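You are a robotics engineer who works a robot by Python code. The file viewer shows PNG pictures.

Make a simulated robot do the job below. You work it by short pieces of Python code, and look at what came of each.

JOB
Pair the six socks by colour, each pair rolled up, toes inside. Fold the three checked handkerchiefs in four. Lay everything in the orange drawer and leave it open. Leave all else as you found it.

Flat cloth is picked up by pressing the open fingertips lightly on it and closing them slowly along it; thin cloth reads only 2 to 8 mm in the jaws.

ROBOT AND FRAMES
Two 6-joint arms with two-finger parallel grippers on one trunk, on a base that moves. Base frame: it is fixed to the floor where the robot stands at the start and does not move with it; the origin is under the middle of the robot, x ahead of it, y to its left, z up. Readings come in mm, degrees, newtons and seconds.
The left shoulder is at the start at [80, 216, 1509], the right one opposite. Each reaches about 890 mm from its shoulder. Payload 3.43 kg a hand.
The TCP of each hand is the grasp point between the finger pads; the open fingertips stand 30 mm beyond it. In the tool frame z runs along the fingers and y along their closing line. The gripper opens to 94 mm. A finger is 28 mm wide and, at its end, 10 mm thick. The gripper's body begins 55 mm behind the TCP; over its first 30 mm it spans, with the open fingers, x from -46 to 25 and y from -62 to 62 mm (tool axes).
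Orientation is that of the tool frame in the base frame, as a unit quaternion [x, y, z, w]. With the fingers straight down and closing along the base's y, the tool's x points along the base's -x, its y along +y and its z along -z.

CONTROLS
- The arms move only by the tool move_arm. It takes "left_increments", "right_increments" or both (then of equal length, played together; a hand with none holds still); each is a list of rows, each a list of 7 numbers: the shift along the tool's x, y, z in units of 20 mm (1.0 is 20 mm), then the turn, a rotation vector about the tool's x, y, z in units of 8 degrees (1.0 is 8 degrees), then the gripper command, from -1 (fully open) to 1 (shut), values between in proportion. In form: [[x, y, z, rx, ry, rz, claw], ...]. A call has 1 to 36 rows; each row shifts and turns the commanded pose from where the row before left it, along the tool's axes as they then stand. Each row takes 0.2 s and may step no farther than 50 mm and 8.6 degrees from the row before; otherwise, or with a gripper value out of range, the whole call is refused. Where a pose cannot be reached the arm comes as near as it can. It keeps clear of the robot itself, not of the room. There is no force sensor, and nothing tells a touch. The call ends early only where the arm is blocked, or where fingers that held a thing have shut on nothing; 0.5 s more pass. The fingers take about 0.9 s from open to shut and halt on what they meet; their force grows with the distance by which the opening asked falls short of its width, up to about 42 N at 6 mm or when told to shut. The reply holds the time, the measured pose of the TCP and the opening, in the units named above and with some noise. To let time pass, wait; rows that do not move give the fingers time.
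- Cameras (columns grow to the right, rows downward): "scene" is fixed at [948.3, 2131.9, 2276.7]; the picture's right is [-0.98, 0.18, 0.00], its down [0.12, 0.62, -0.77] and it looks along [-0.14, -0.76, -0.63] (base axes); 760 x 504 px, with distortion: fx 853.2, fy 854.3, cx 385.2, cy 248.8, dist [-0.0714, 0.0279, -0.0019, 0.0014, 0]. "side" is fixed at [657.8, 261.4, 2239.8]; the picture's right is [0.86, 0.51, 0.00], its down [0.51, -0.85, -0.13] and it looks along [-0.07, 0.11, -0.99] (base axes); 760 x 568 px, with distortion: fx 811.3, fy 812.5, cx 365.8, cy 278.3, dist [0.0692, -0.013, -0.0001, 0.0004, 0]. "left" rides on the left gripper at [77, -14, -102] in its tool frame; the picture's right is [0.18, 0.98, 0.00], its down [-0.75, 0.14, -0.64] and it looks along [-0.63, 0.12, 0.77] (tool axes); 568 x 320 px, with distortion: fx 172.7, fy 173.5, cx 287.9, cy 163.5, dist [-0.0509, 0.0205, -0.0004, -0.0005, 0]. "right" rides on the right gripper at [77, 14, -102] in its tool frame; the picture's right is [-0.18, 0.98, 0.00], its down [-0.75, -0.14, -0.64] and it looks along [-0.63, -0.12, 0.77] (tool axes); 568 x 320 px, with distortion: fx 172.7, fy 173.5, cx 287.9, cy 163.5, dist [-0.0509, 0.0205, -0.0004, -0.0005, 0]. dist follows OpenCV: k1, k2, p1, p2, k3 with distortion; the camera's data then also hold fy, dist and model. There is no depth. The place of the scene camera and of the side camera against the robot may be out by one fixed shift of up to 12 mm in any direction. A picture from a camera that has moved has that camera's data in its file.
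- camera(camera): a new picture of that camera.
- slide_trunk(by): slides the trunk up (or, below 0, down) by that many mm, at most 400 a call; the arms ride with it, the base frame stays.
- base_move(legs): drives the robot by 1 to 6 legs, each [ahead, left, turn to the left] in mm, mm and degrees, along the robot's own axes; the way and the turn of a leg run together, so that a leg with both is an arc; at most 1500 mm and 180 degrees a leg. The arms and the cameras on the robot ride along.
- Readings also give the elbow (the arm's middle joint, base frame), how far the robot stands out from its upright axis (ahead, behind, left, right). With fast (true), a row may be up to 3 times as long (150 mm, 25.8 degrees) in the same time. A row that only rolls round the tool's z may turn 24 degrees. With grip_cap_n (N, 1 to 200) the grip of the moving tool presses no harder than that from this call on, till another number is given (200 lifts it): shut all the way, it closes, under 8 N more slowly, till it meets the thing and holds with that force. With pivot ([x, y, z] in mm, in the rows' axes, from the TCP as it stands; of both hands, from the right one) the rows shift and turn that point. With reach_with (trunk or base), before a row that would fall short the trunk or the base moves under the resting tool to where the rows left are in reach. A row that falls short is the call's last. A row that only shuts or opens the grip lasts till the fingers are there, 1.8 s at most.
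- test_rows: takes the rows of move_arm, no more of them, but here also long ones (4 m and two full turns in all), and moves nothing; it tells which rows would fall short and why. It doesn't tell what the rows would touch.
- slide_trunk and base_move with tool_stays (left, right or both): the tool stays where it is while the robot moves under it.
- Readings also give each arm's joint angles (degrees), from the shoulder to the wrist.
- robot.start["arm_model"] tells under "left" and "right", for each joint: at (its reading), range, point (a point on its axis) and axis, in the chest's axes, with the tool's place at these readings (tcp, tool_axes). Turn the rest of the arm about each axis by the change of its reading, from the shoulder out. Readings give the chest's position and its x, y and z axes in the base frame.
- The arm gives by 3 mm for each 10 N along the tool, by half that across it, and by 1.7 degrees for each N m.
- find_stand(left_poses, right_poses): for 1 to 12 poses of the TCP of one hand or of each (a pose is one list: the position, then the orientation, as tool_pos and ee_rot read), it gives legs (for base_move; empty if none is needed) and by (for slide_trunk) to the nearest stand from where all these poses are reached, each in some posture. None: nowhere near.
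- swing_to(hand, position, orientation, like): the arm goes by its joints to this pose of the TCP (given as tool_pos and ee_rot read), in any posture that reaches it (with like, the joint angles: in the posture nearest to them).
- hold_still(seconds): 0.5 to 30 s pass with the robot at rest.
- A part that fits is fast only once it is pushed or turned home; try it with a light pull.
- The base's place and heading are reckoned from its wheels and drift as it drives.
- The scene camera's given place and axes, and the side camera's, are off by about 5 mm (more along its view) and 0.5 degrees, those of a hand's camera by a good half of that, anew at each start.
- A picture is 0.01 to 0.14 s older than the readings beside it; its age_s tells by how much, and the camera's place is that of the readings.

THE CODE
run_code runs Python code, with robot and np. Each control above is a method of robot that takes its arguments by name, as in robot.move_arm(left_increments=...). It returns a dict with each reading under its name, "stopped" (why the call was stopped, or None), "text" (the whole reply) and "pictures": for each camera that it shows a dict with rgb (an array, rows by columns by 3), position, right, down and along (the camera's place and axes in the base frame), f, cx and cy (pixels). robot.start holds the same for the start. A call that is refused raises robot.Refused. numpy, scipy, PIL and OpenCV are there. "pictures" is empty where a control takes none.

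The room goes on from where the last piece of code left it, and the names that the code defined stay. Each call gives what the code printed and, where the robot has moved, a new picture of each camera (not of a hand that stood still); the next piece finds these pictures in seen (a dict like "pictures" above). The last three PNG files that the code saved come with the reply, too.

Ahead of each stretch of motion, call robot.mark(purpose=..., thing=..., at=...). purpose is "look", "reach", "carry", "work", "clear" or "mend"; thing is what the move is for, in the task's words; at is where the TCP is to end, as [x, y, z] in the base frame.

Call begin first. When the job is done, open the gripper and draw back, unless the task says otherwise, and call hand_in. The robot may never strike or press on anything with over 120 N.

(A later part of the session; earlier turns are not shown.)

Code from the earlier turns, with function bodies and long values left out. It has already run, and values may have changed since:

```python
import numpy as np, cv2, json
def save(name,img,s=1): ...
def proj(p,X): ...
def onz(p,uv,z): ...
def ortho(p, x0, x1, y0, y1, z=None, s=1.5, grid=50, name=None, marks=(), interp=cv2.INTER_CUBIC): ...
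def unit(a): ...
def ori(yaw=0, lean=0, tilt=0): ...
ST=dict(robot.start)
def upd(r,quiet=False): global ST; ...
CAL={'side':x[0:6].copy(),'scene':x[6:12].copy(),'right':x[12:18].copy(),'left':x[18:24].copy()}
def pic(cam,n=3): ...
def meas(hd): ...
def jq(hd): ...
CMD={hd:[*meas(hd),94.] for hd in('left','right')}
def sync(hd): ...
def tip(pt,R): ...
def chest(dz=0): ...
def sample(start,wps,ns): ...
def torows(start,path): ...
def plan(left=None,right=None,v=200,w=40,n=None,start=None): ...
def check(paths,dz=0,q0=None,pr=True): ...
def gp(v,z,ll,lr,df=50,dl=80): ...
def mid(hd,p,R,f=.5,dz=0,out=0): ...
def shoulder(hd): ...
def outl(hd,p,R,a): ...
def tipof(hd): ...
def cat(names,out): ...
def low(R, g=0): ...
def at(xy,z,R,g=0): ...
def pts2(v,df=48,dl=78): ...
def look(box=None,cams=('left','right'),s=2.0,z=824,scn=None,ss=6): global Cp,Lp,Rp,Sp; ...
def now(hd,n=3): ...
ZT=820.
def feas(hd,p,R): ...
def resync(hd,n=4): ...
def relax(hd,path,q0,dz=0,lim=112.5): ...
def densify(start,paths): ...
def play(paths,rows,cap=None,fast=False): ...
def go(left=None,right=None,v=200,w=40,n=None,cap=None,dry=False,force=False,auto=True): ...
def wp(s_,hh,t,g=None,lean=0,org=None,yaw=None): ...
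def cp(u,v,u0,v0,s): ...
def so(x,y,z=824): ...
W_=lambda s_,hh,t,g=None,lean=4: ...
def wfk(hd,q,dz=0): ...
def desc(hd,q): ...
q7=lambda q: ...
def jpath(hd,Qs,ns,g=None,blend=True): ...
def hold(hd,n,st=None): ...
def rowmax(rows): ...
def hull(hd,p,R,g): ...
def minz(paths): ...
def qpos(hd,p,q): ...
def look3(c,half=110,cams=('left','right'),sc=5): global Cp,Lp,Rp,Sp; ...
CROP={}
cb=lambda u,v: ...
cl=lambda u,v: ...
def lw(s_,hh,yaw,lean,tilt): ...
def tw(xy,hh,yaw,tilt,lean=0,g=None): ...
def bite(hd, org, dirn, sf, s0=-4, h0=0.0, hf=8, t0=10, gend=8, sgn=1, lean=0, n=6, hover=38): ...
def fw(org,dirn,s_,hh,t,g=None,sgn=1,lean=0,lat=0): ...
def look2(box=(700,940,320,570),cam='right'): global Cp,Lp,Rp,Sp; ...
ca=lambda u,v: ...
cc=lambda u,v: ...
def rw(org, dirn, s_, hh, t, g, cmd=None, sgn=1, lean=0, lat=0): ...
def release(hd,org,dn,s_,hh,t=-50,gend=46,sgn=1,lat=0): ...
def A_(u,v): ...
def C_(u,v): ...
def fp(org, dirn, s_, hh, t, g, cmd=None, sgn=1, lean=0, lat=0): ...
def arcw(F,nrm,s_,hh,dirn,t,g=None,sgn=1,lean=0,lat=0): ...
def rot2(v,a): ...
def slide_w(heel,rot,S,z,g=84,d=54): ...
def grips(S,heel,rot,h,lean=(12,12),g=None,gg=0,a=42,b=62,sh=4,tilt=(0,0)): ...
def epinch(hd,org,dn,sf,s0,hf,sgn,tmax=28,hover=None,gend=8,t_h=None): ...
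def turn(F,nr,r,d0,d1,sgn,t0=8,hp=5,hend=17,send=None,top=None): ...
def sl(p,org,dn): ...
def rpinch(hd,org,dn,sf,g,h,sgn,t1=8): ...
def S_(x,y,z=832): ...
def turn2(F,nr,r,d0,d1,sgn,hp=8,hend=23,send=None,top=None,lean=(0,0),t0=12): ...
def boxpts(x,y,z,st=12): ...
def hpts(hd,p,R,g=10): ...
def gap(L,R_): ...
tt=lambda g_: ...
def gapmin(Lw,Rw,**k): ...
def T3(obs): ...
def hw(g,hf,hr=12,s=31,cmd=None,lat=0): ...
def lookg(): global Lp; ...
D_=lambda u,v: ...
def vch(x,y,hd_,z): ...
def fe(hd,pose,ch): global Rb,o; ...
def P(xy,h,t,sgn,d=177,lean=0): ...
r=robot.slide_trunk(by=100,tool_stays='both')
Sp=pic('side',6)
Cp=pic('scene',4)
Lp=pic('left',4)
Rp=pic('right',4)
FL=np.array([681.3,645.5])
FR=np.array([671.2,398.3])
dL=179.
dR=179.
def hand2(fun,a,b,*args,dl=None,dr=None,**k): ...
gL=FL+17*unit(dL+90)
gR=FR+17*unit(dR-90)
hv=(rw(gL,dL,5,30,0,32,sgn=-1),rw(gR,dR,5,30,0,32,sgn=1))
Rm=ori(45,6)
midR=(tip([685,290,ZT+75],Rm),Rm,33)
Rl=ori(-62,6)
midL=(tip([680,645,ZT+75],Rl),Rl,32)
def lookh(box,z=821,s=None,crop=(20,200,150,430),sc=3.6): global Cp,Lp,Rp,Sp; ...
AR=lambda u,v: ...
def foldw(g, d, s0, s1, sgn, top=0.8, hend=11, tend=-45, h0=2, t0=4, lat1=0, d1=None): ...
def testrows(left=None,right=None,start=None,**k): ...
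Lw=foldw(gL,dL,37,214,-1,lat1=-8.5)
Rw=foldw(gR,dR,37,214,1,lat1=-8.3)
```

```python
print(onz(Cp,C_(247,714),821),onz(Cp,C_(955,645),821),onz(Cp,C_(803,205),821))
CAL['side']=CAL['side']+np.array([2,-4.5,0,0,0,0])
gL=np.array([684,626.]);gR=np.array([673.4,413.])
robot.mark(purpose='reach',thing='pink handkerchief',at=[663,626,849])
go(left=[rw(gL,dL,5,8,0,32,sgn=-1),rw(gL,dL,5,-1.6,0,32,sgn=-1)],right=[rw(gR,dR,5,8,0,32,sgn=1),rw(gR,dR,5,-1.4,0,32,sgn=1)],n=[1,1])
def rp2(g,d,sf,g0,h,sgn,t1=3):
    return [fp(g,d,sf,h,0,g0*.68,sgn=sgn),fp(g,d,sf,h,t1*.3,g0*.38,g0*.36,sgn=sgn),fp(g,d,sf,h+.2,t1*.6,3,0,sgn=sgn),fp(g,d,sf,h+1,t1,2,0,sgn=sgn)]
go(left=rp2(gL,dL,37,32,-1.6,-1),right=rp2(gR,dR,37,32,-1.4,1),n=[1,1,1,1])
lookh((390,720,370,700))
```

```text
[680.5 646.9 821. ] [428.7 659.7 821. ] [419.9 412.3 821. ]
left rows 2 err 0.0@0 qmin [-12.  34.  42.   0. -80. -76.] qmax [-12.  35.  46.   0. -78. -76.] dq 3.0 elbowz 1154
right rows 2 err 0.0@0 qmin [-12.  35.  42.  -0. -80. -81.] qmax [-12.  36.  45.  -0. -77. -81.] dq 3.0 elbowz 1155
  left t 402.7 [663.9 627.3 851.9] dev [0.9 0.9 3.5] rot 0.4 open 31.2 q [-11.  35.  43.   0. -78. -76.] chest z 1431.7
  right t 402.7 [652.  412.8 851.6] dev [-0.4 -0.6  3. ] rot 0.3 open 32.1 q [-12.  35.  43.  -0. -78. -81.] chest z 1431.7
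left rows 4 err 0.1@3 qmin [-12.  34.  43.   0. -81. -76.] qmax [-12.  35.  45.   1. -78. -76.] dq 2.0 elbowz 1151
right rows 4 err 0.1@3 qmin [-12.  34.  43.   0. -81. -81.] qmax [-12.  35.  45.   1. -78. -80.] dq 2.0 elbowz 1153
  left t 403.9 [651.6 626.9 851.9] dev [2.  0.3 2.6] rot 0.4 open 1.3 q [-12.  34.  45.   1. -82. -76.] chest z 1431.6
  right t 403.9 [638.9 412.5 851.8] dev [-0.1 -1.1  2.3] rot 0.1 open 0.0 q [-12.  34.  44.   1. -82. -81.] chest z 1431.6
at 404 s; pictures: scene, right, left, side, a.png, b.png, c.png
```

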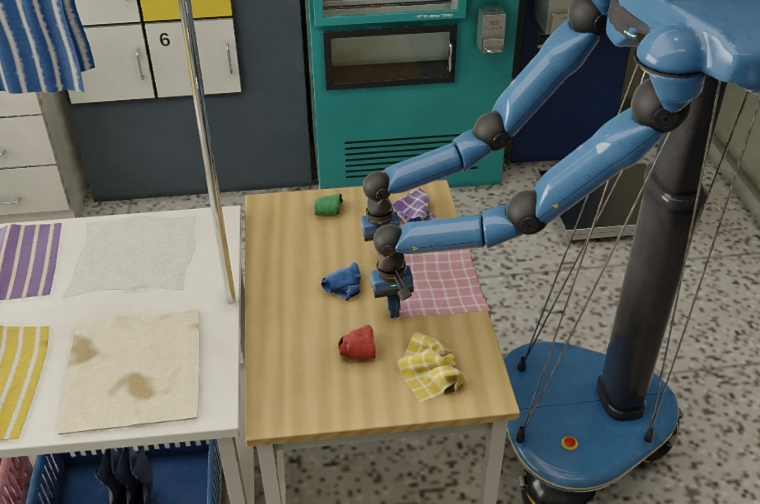

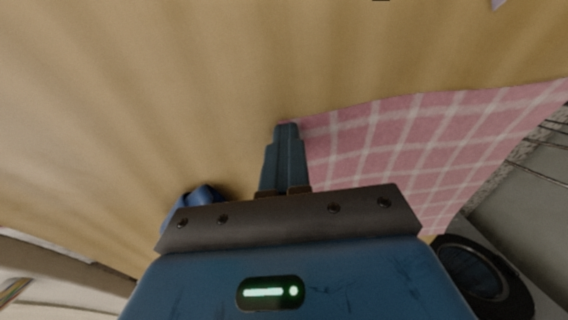

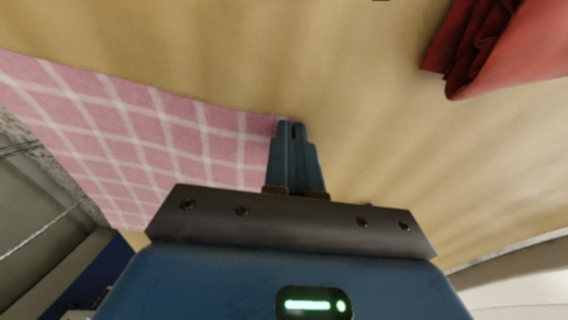

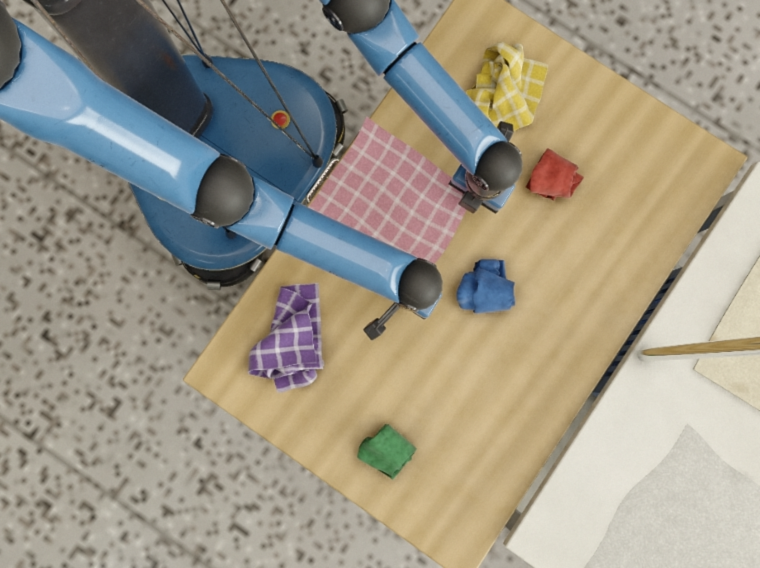

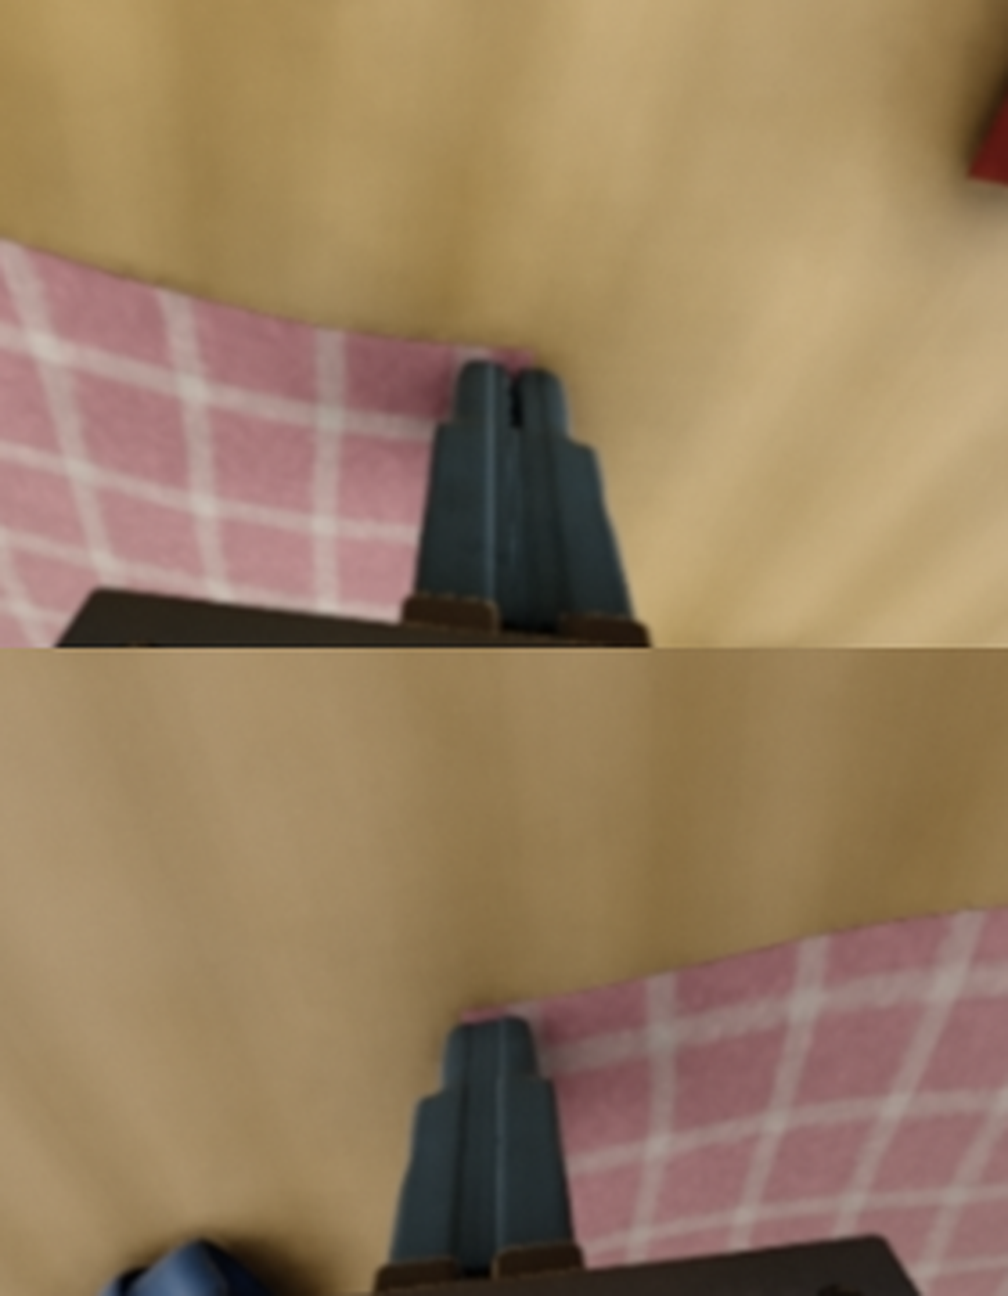

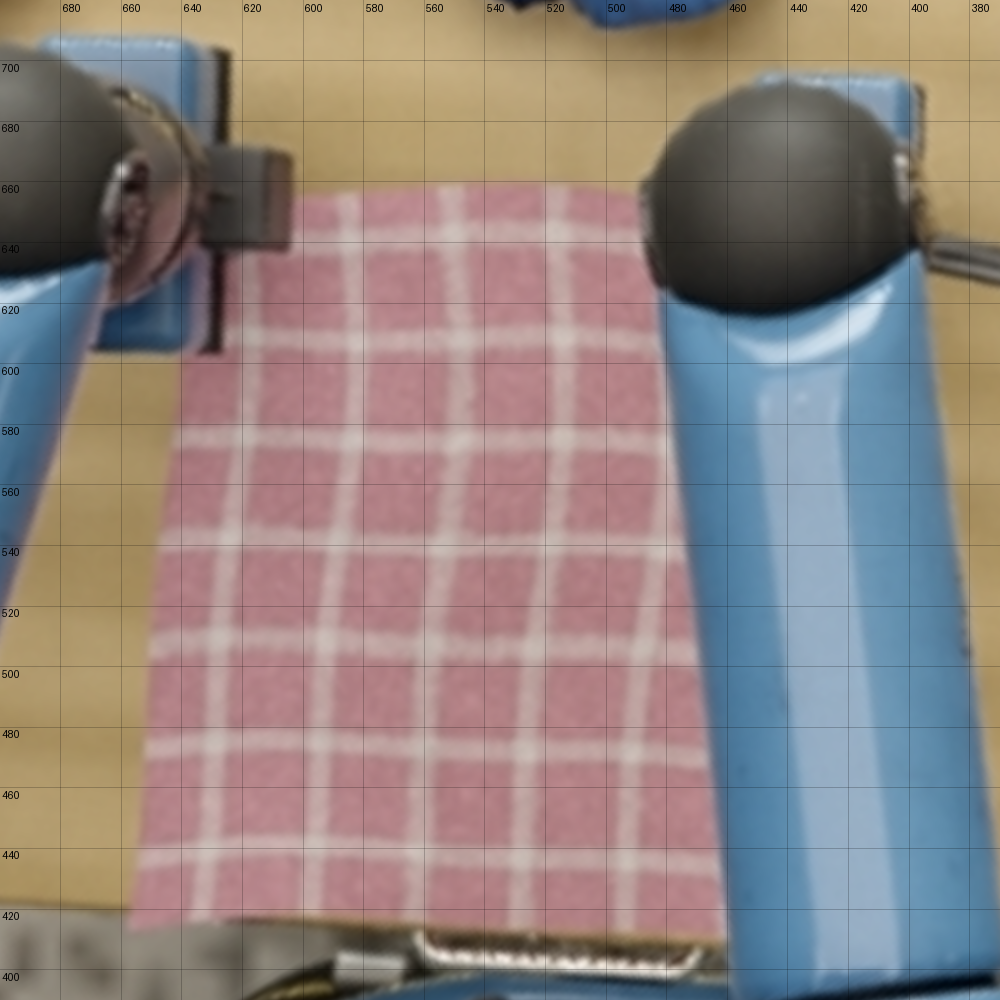

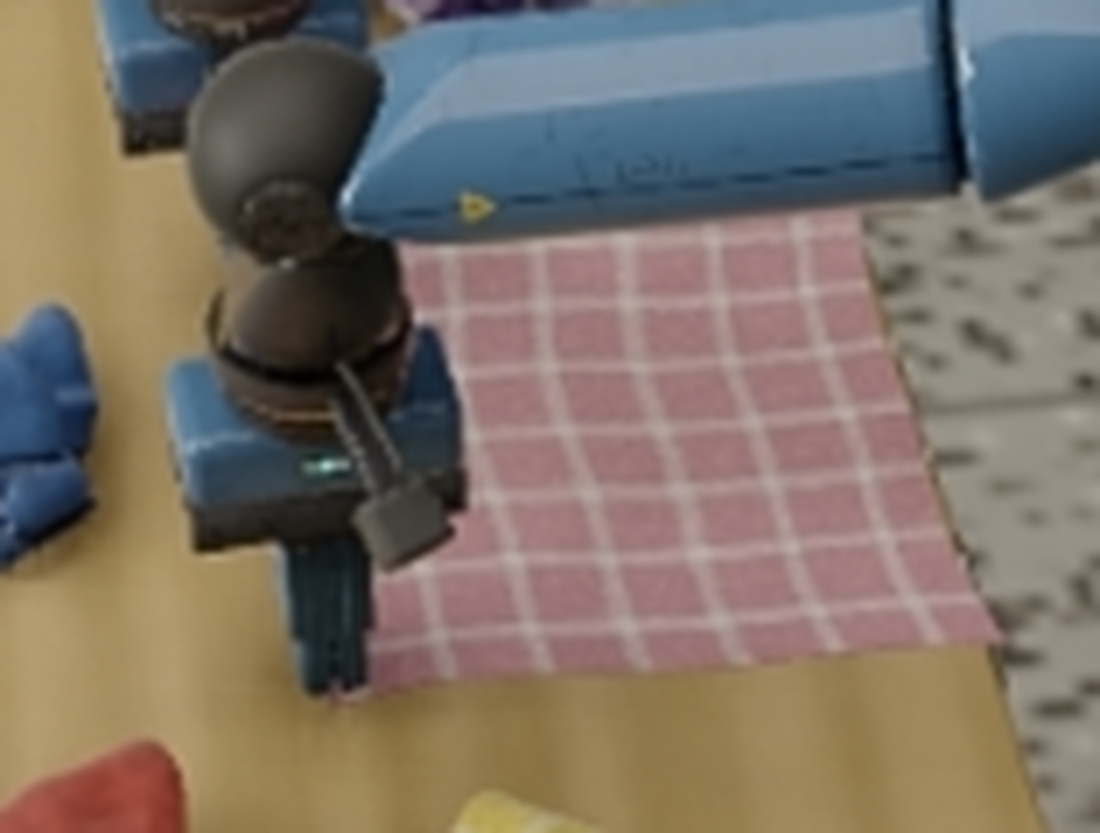

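```python
for hd,sg in(('left',-1),('right',1)):
    p,R=now(hd,10);Rc=CMD[hd][1]
    print(hd,p.round(2),'meas tilt',np.degrees(np.arcsin(sg*R[2,1])).round(2),'cmd tilt',np.degrees(np.arcsin(sg*Rc[2,1])).round(2),'lean',np.degrees(np.arcsin(R[2,0])).round(2))
print(np.array(ST['chest axes']).round(4))
Lp=pic('left',8);Rp=pic('right',8)
save('a.png',np.vstack([Lp['rgb'][100:150,255:335],Rp['rgb'][100:150,250:330]]),12)
```

```text
left [650.9 626.8 851.5] meas tilt 2.76 cmd tilt 3.0 lean -0.11
right [638.9 413.1 851. ] meas tilt 2.94 cmd tilt 3.0 lean -0.16
[[ 1.  -0.1 -0. ]
 [ 0.1  1.   0. ]
 [ 0.   0.   1. ]]
at 404 s; pictures: a.png
```

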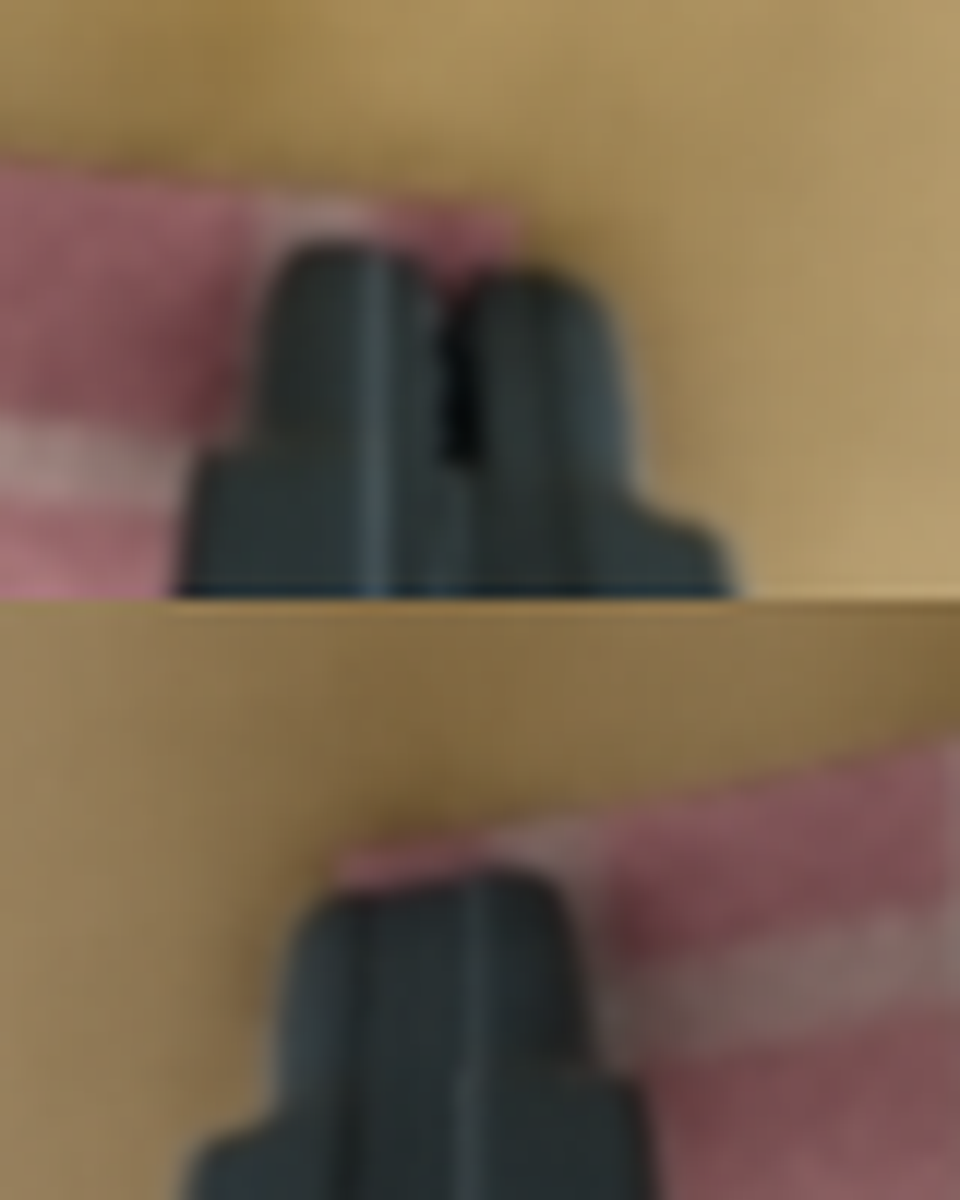

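```python
FL=onz(Lp,cp(525,205,255,100,12),821.5)[:2];FR=onz(Rp,cp(335,255,250,100,12),821.5)[:2];print(FL,FR)
gL=FL+17*unit(dL+90);gR=FR+17*unit(dR-90)
robot.mark(purpose='mend',thing='pink handkerchief',at=[gL[0]-25,gL[1],849])
def re(g,d,sg,h):return [rw(g,d,6,7,0,3,4,sg),rw(g,d,7,10,0,22,26,sg),rw(g,d,7,8,0,36,None,sg),rw(g,d,7,h,0,36,None,sg)]
go(left=re(gL,dL,-1,-2),right=re(gR,dR,1,-1.8),n=[1,1,2,1])
for hd,sg in(('left',-1),('right',1)):
    p,R=now(hd,8);print(hd,p.round(2),'tilt %.2f lean %.2f'%(np.degrees(np.arcsin(sg*R[2,1])),np.degrees(np.arcsin(R[2,0]))))
go(left=[(None,None,28),(None,None,20)],right=[(None,None,28),(None,None,20)],n=[1,1])
lookh((390,720,370,700),crop=(70,190,200,380),sc=5.5)
```

```text
[655.2 644.3] [643. 397.]
left rows 5 err 0.2@4 qmin [-12.  27.  52.   0. -86. -76.] qmax [-12.  31.  59.   0. -83. -76.] dq 5.0 elbowz 1125
right rows 5 err 0.2@4 qmin [-12.  27.  52.  -0. -86. -80.] qmax [-12.  31.  59.  -0. -83. -80.] dq 5.0 elbowz 1125
  left t 405.2 [630.6 628.3 851.9] dev [0.6 0.6 3.9] rot 0.4 open 35.9 q [-12.  27.  57.   0. -84. -76.] chest z 1431.8
  right t 405.2 [617.8 413.4 851.6] dev [-0.5 -1.   3.4] rot 0.3 open 35.7 q [-12.  27.  57.  -0. -84. -80.] chest z 1431.8
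left [630.1 628.1 851.6] tilt -0.29 lean -0.10
right [617.7 413.9 851. ] tilt -0.29 lean -0.01
left rows 2 err 0.1@0 qmin [-12.  27.  56.   0. -83. -76.] qmax [-12.  27.  56.   0. -83. -76.] dq 0.0 elbowz 1128
right rows 2 err 0.1@0 qmin [-12.  27.  56.  -0. -83. -80.] qmax [-12.  27.  56.  -0. -83. -80.] dq 0.0 elbowz 1128
  left t 406.8 [631.1 628.3 851.9] dev [1.1 0.6 3.9] rot 0.3 open 20.2 q [-12.  27.  57.   0. -84. -76.] chest z 1431.6
  right t 406.8 [618.1 413.4 851.6] dev [-0.2 -1.   3.4] rot 0.1 open 19.9 q [-12.  27.  57.   0. -84. -80.] chest z 1431.6
at 407 s; pictures: scene, right, left, side, a.png, b.png, c.png
```

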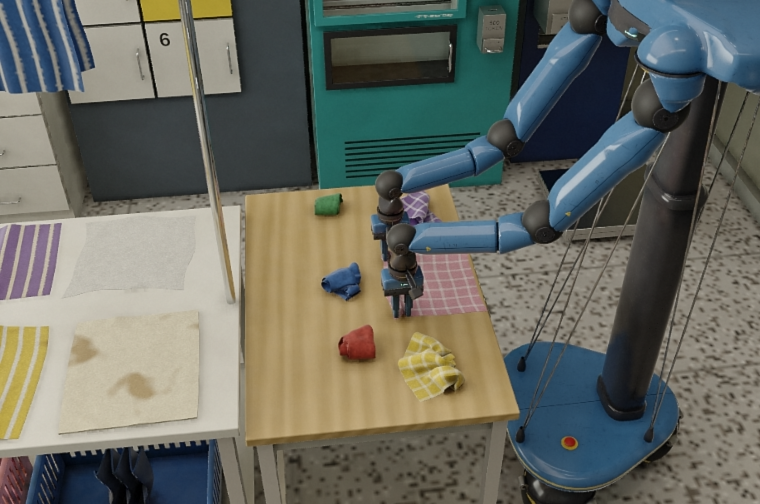

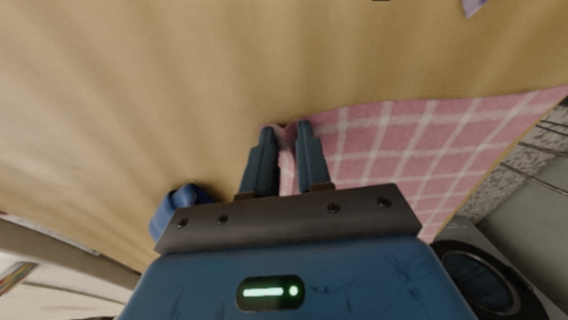

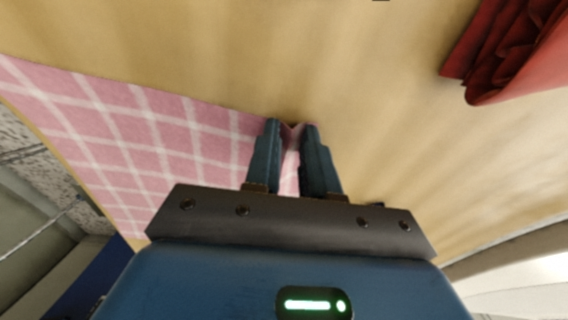

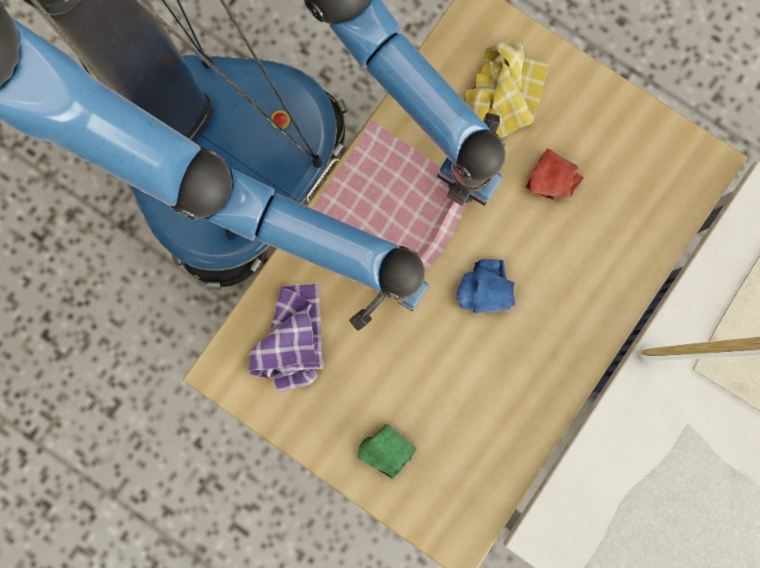

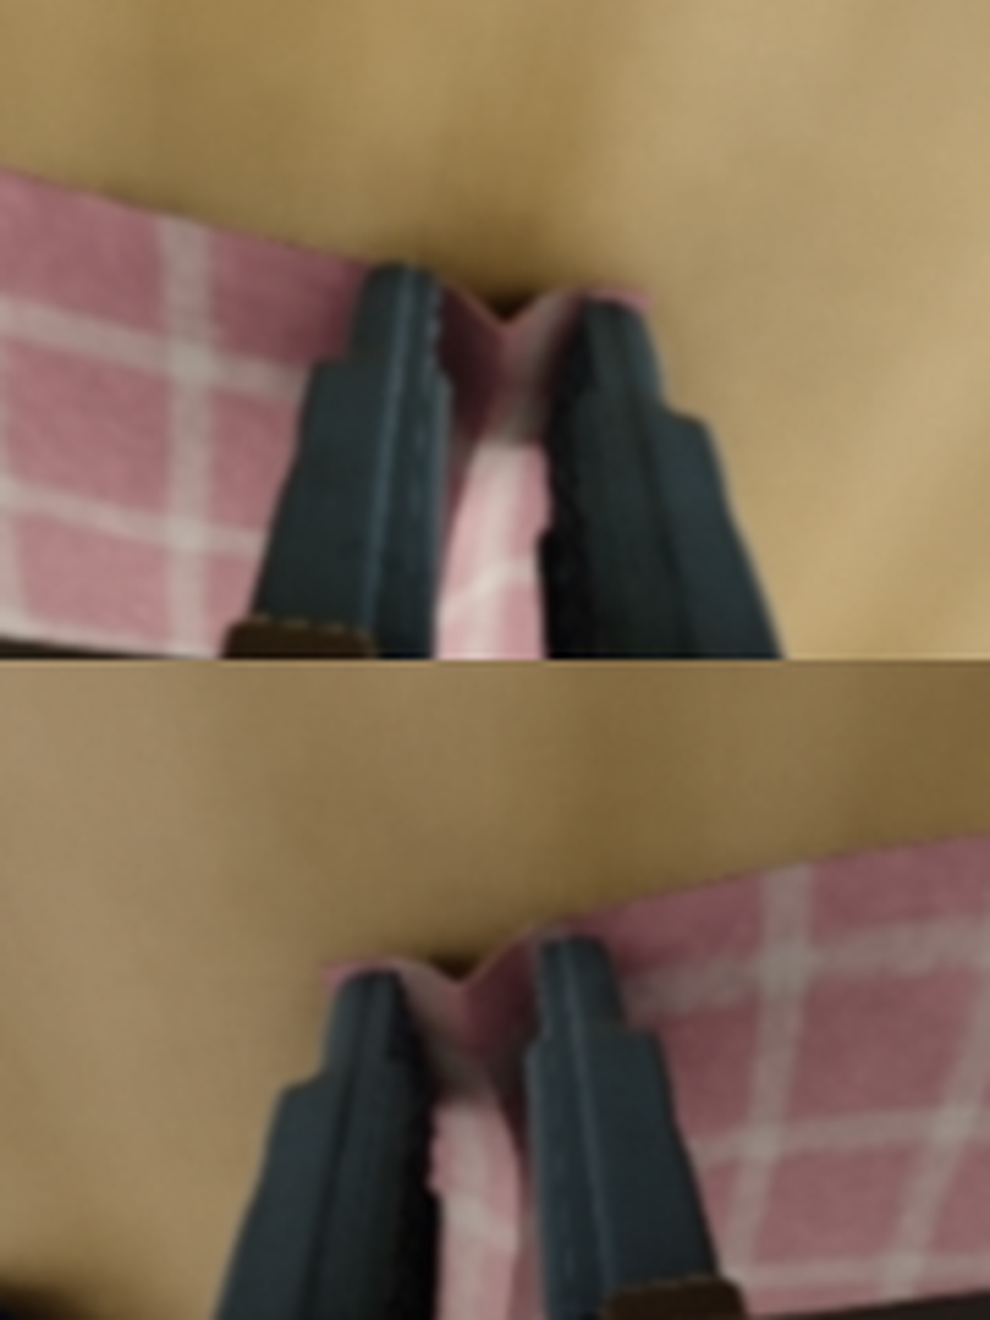

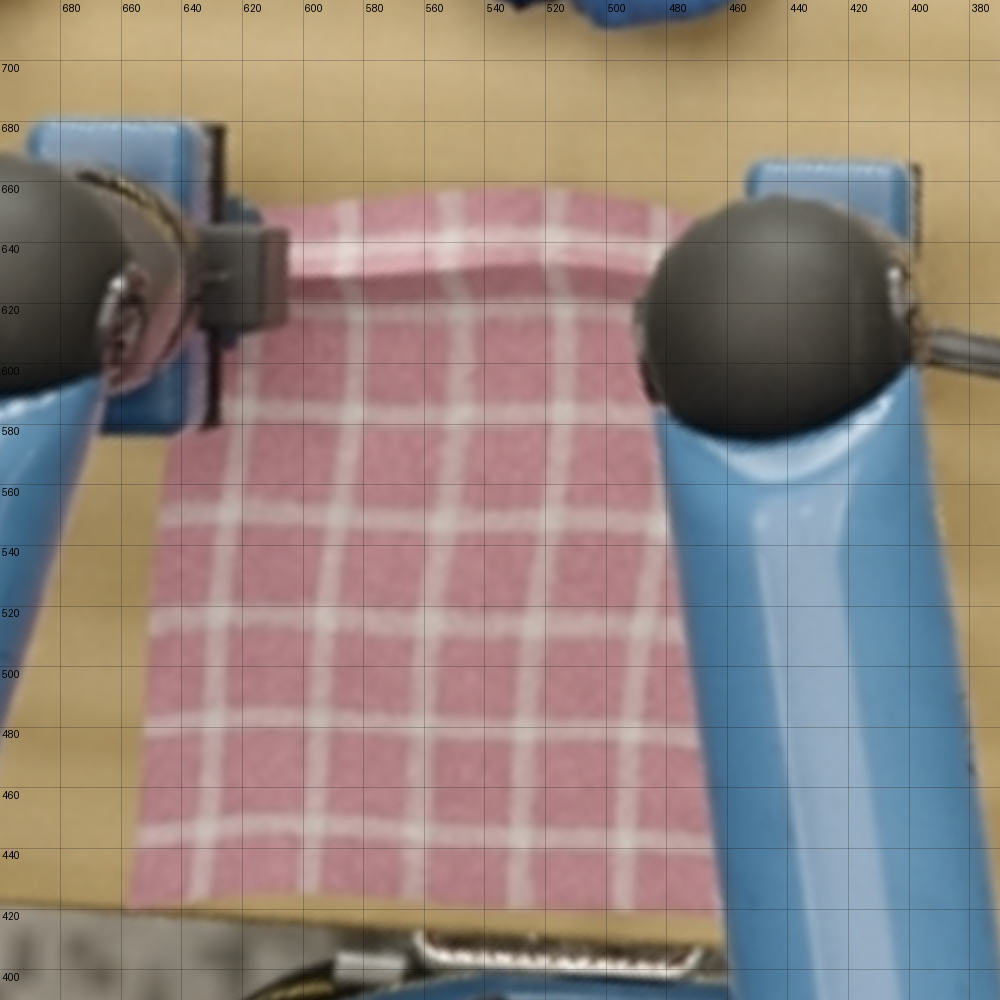

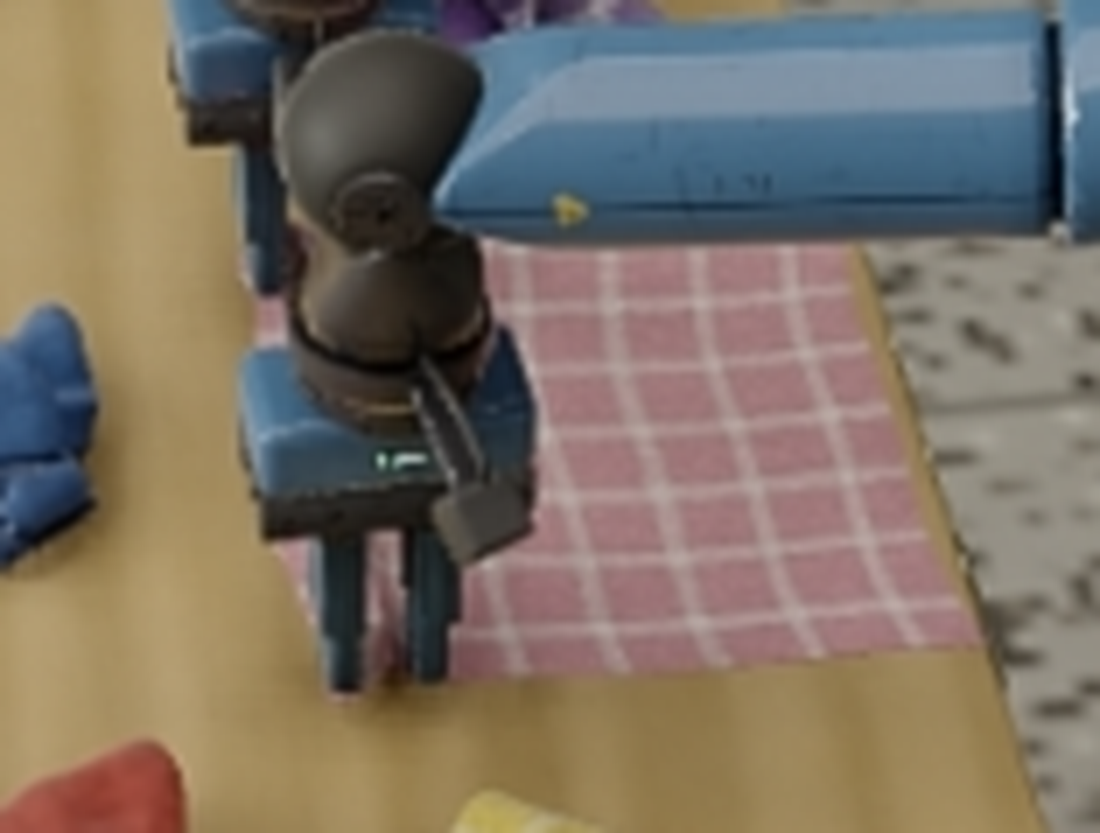

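```python
go(left=[(None,None,10),(None,None,0)],right=[(None,None,10),(None,None,0)],n=[1,1])
Cp=pic('scene',4);Sp=pic('side',4);Rp=pic('right',4)
ortho(Sp,400,470,380,680,z=821.5,s=3.5,grid=10,name='b.png')
print(ST['left_opening'],ST['right_opening'])
```

```text
left rows 2 err 0.1@0 qmin [-12.  27.  56.   0. -83. -76.] qmax [-12.  27.  56.   0. -83. -76.] dq 0.0 elbowz 1127
right rows 2 err 0.0@0 qmin [-12.  27.  56.   0. -83. -80.] qmax [-12.  27.  56.   0. -83. -80.] dq 0.0 elbowz 1127
  left t 417.0 [631.  628.  851.8] dev [1.  0.3 3.8] rot 0.3 open 2.2 q [-12.  27.  57.   0. -84. -75.] chest z 1431.6
  right t 417.0 [617.6 413.6 851.6] dev [-0.7 -0.8  3.4] rot 0.2 open 2.2 q [-12.  27.  57.  -0. -84. -80.] chest z 1431.6
2.2 2.2
at 417 s; pictures: scene, right, left, side, b.png
```

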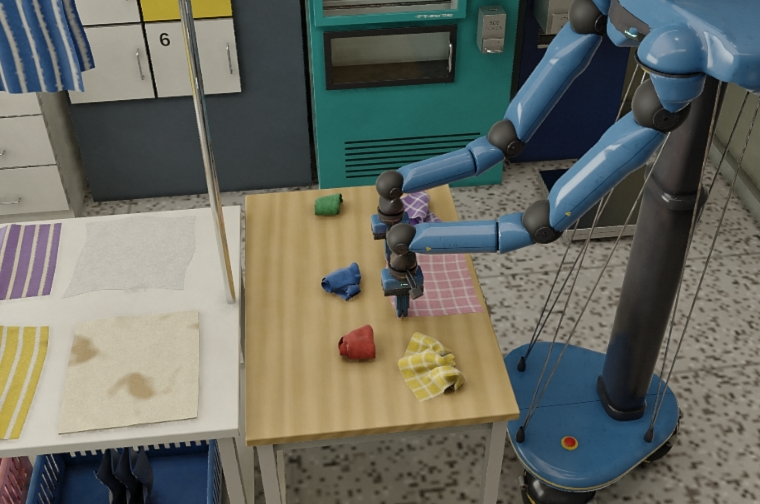

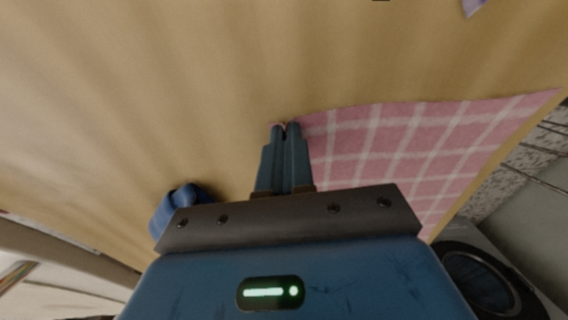

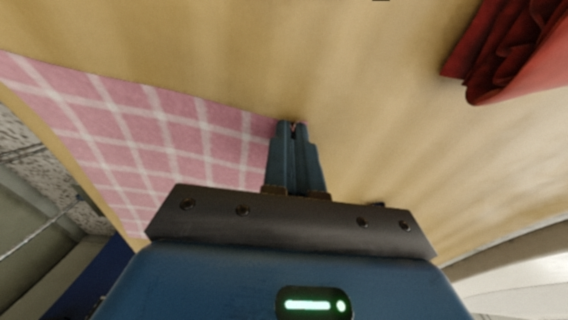

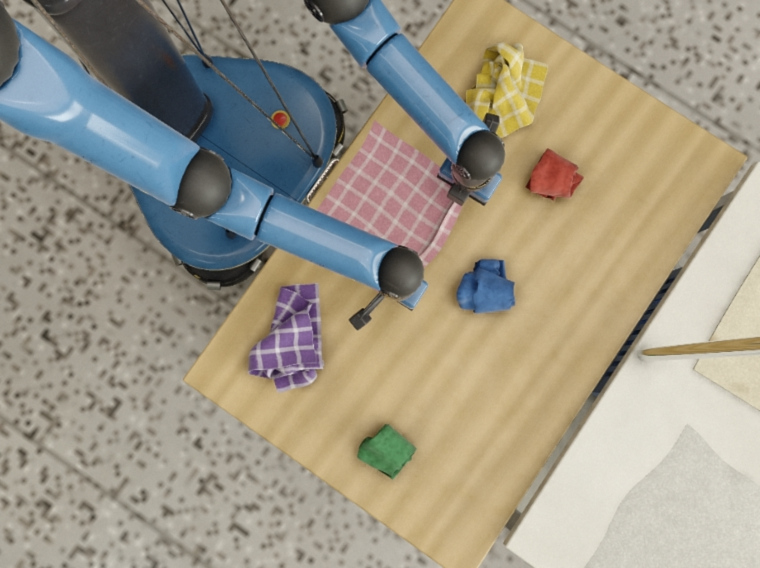

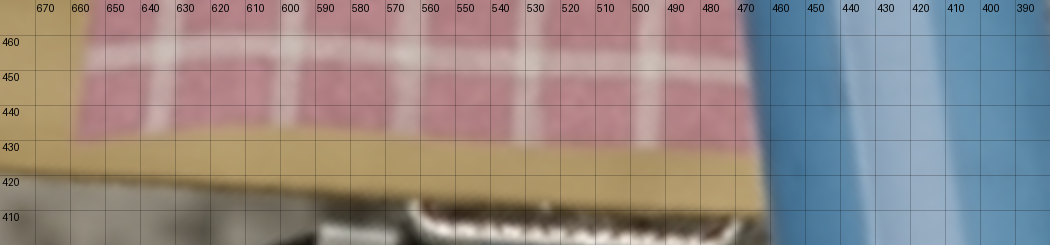

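```python
NR=onz(Rp,np.array([560,88.5]),821.5)[:2];NL=np.array([429.5,659.]);print(NR)
def tipxy(hd):p,R=CMD[hd][:2];return (p+30*R[:,2])[:2]
def foldto(hd,E,d1,sgn,top=.85,hend=11,tend=-45,h0=2):
    a=tipxy(hd);v=np.array(E)-a;L=np.linalg.norm(v);R=CMD[hd][1];d0=np.degrees(np.arctan2(*(sgn*R[:,1])[1::-1]));d0=d1+(d0-d1+180)%360-180;W=[]
    for f,hh,t in((.08,.28,-2),(.27,.78,-12),(.5,1,-24),(.76,.72,-36),(.93,.28,tend+1),(1,0,tend)):
        W.append(fp(a+v*f,d0+(d1-d0)*f,0,(h0 if f<.5 else hend)*(1-hh)+hh*top*L/2,t*tend/-45 if f<.9 else t,2,0,sgn))
    return W
EL=NL+[44,-20.5];ER=NR+[44,15]
Lw=foldto('left',EL,177,-1);Rw=foldto('right',ER,177,1)
print([(w[0]+30*w[1][:,2]).round() for w in Lw]);print([(w[0]+30*w[1][:,2]).round() for w in Rw]);print(Lw[0][1].round(2),CMD['left'][1].round(2))
robot.mark(purpose='work',thing='pink handkerchief',at=Lw[-1][0].round().tolist())
go(left=Lw[:5],right=Rw[:5],n=[2,2,2,2,2])
lookh((390,620,370,700),crop=(20,220,100,468),sc=3)
```

```text
[416.9 413.9]
[array([618., 629., 840.]), array([589., 631., 873.]), array([553., 633., 887.]), array([512., 636., 872.]), array([485., 638., 847.]), array([474., 638., 832.])]
[array([607., 416., 840.]), array([577., 418., 873.]), array([540., 422., 888.]), array([499., 425., 872.]), array([473., 428., 847.]), array([462., 429., 832.])]
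[[ 0.  1.  0.]
 [ 1. -0. -0.]
 [ 0.  0. -1.]] [[ 0.  1.  0.]
 [ 1. -0.  0.]
 [ 0.  0. -1.]]
left rows 10 err 0.3@0 qmin [-29. -21.  60. -27. -89. -75.] qmax [-12.  25. 109.  -0. -49. -49.] dq 12.0 elbowz 1068
right rows 10 err 0.2@0 qmin [-31. -21.  60. -28. -89. -80.] qmax [-13.  25. 109.  -0. -49. -48.] dq 12.0 elbowz 1068
  left t 419.5 [464.3 639.1 870.3] dev [-0.1  0.3  1.4] rot 0.1 open 2.2 q [-30. -21. 106. -28. -49. -48.] chest z 1431.6
  right t 419.5 [451.5 428.1 871.1] dev [-0.3 -0.7  2.1] rot 0.2 open 2.2 q [-31. -21. 106. -28. -49. -48.] chest z 1431.6
at 420 s; pictures: scene, right, left, side, a.png, b.png, c.png
```

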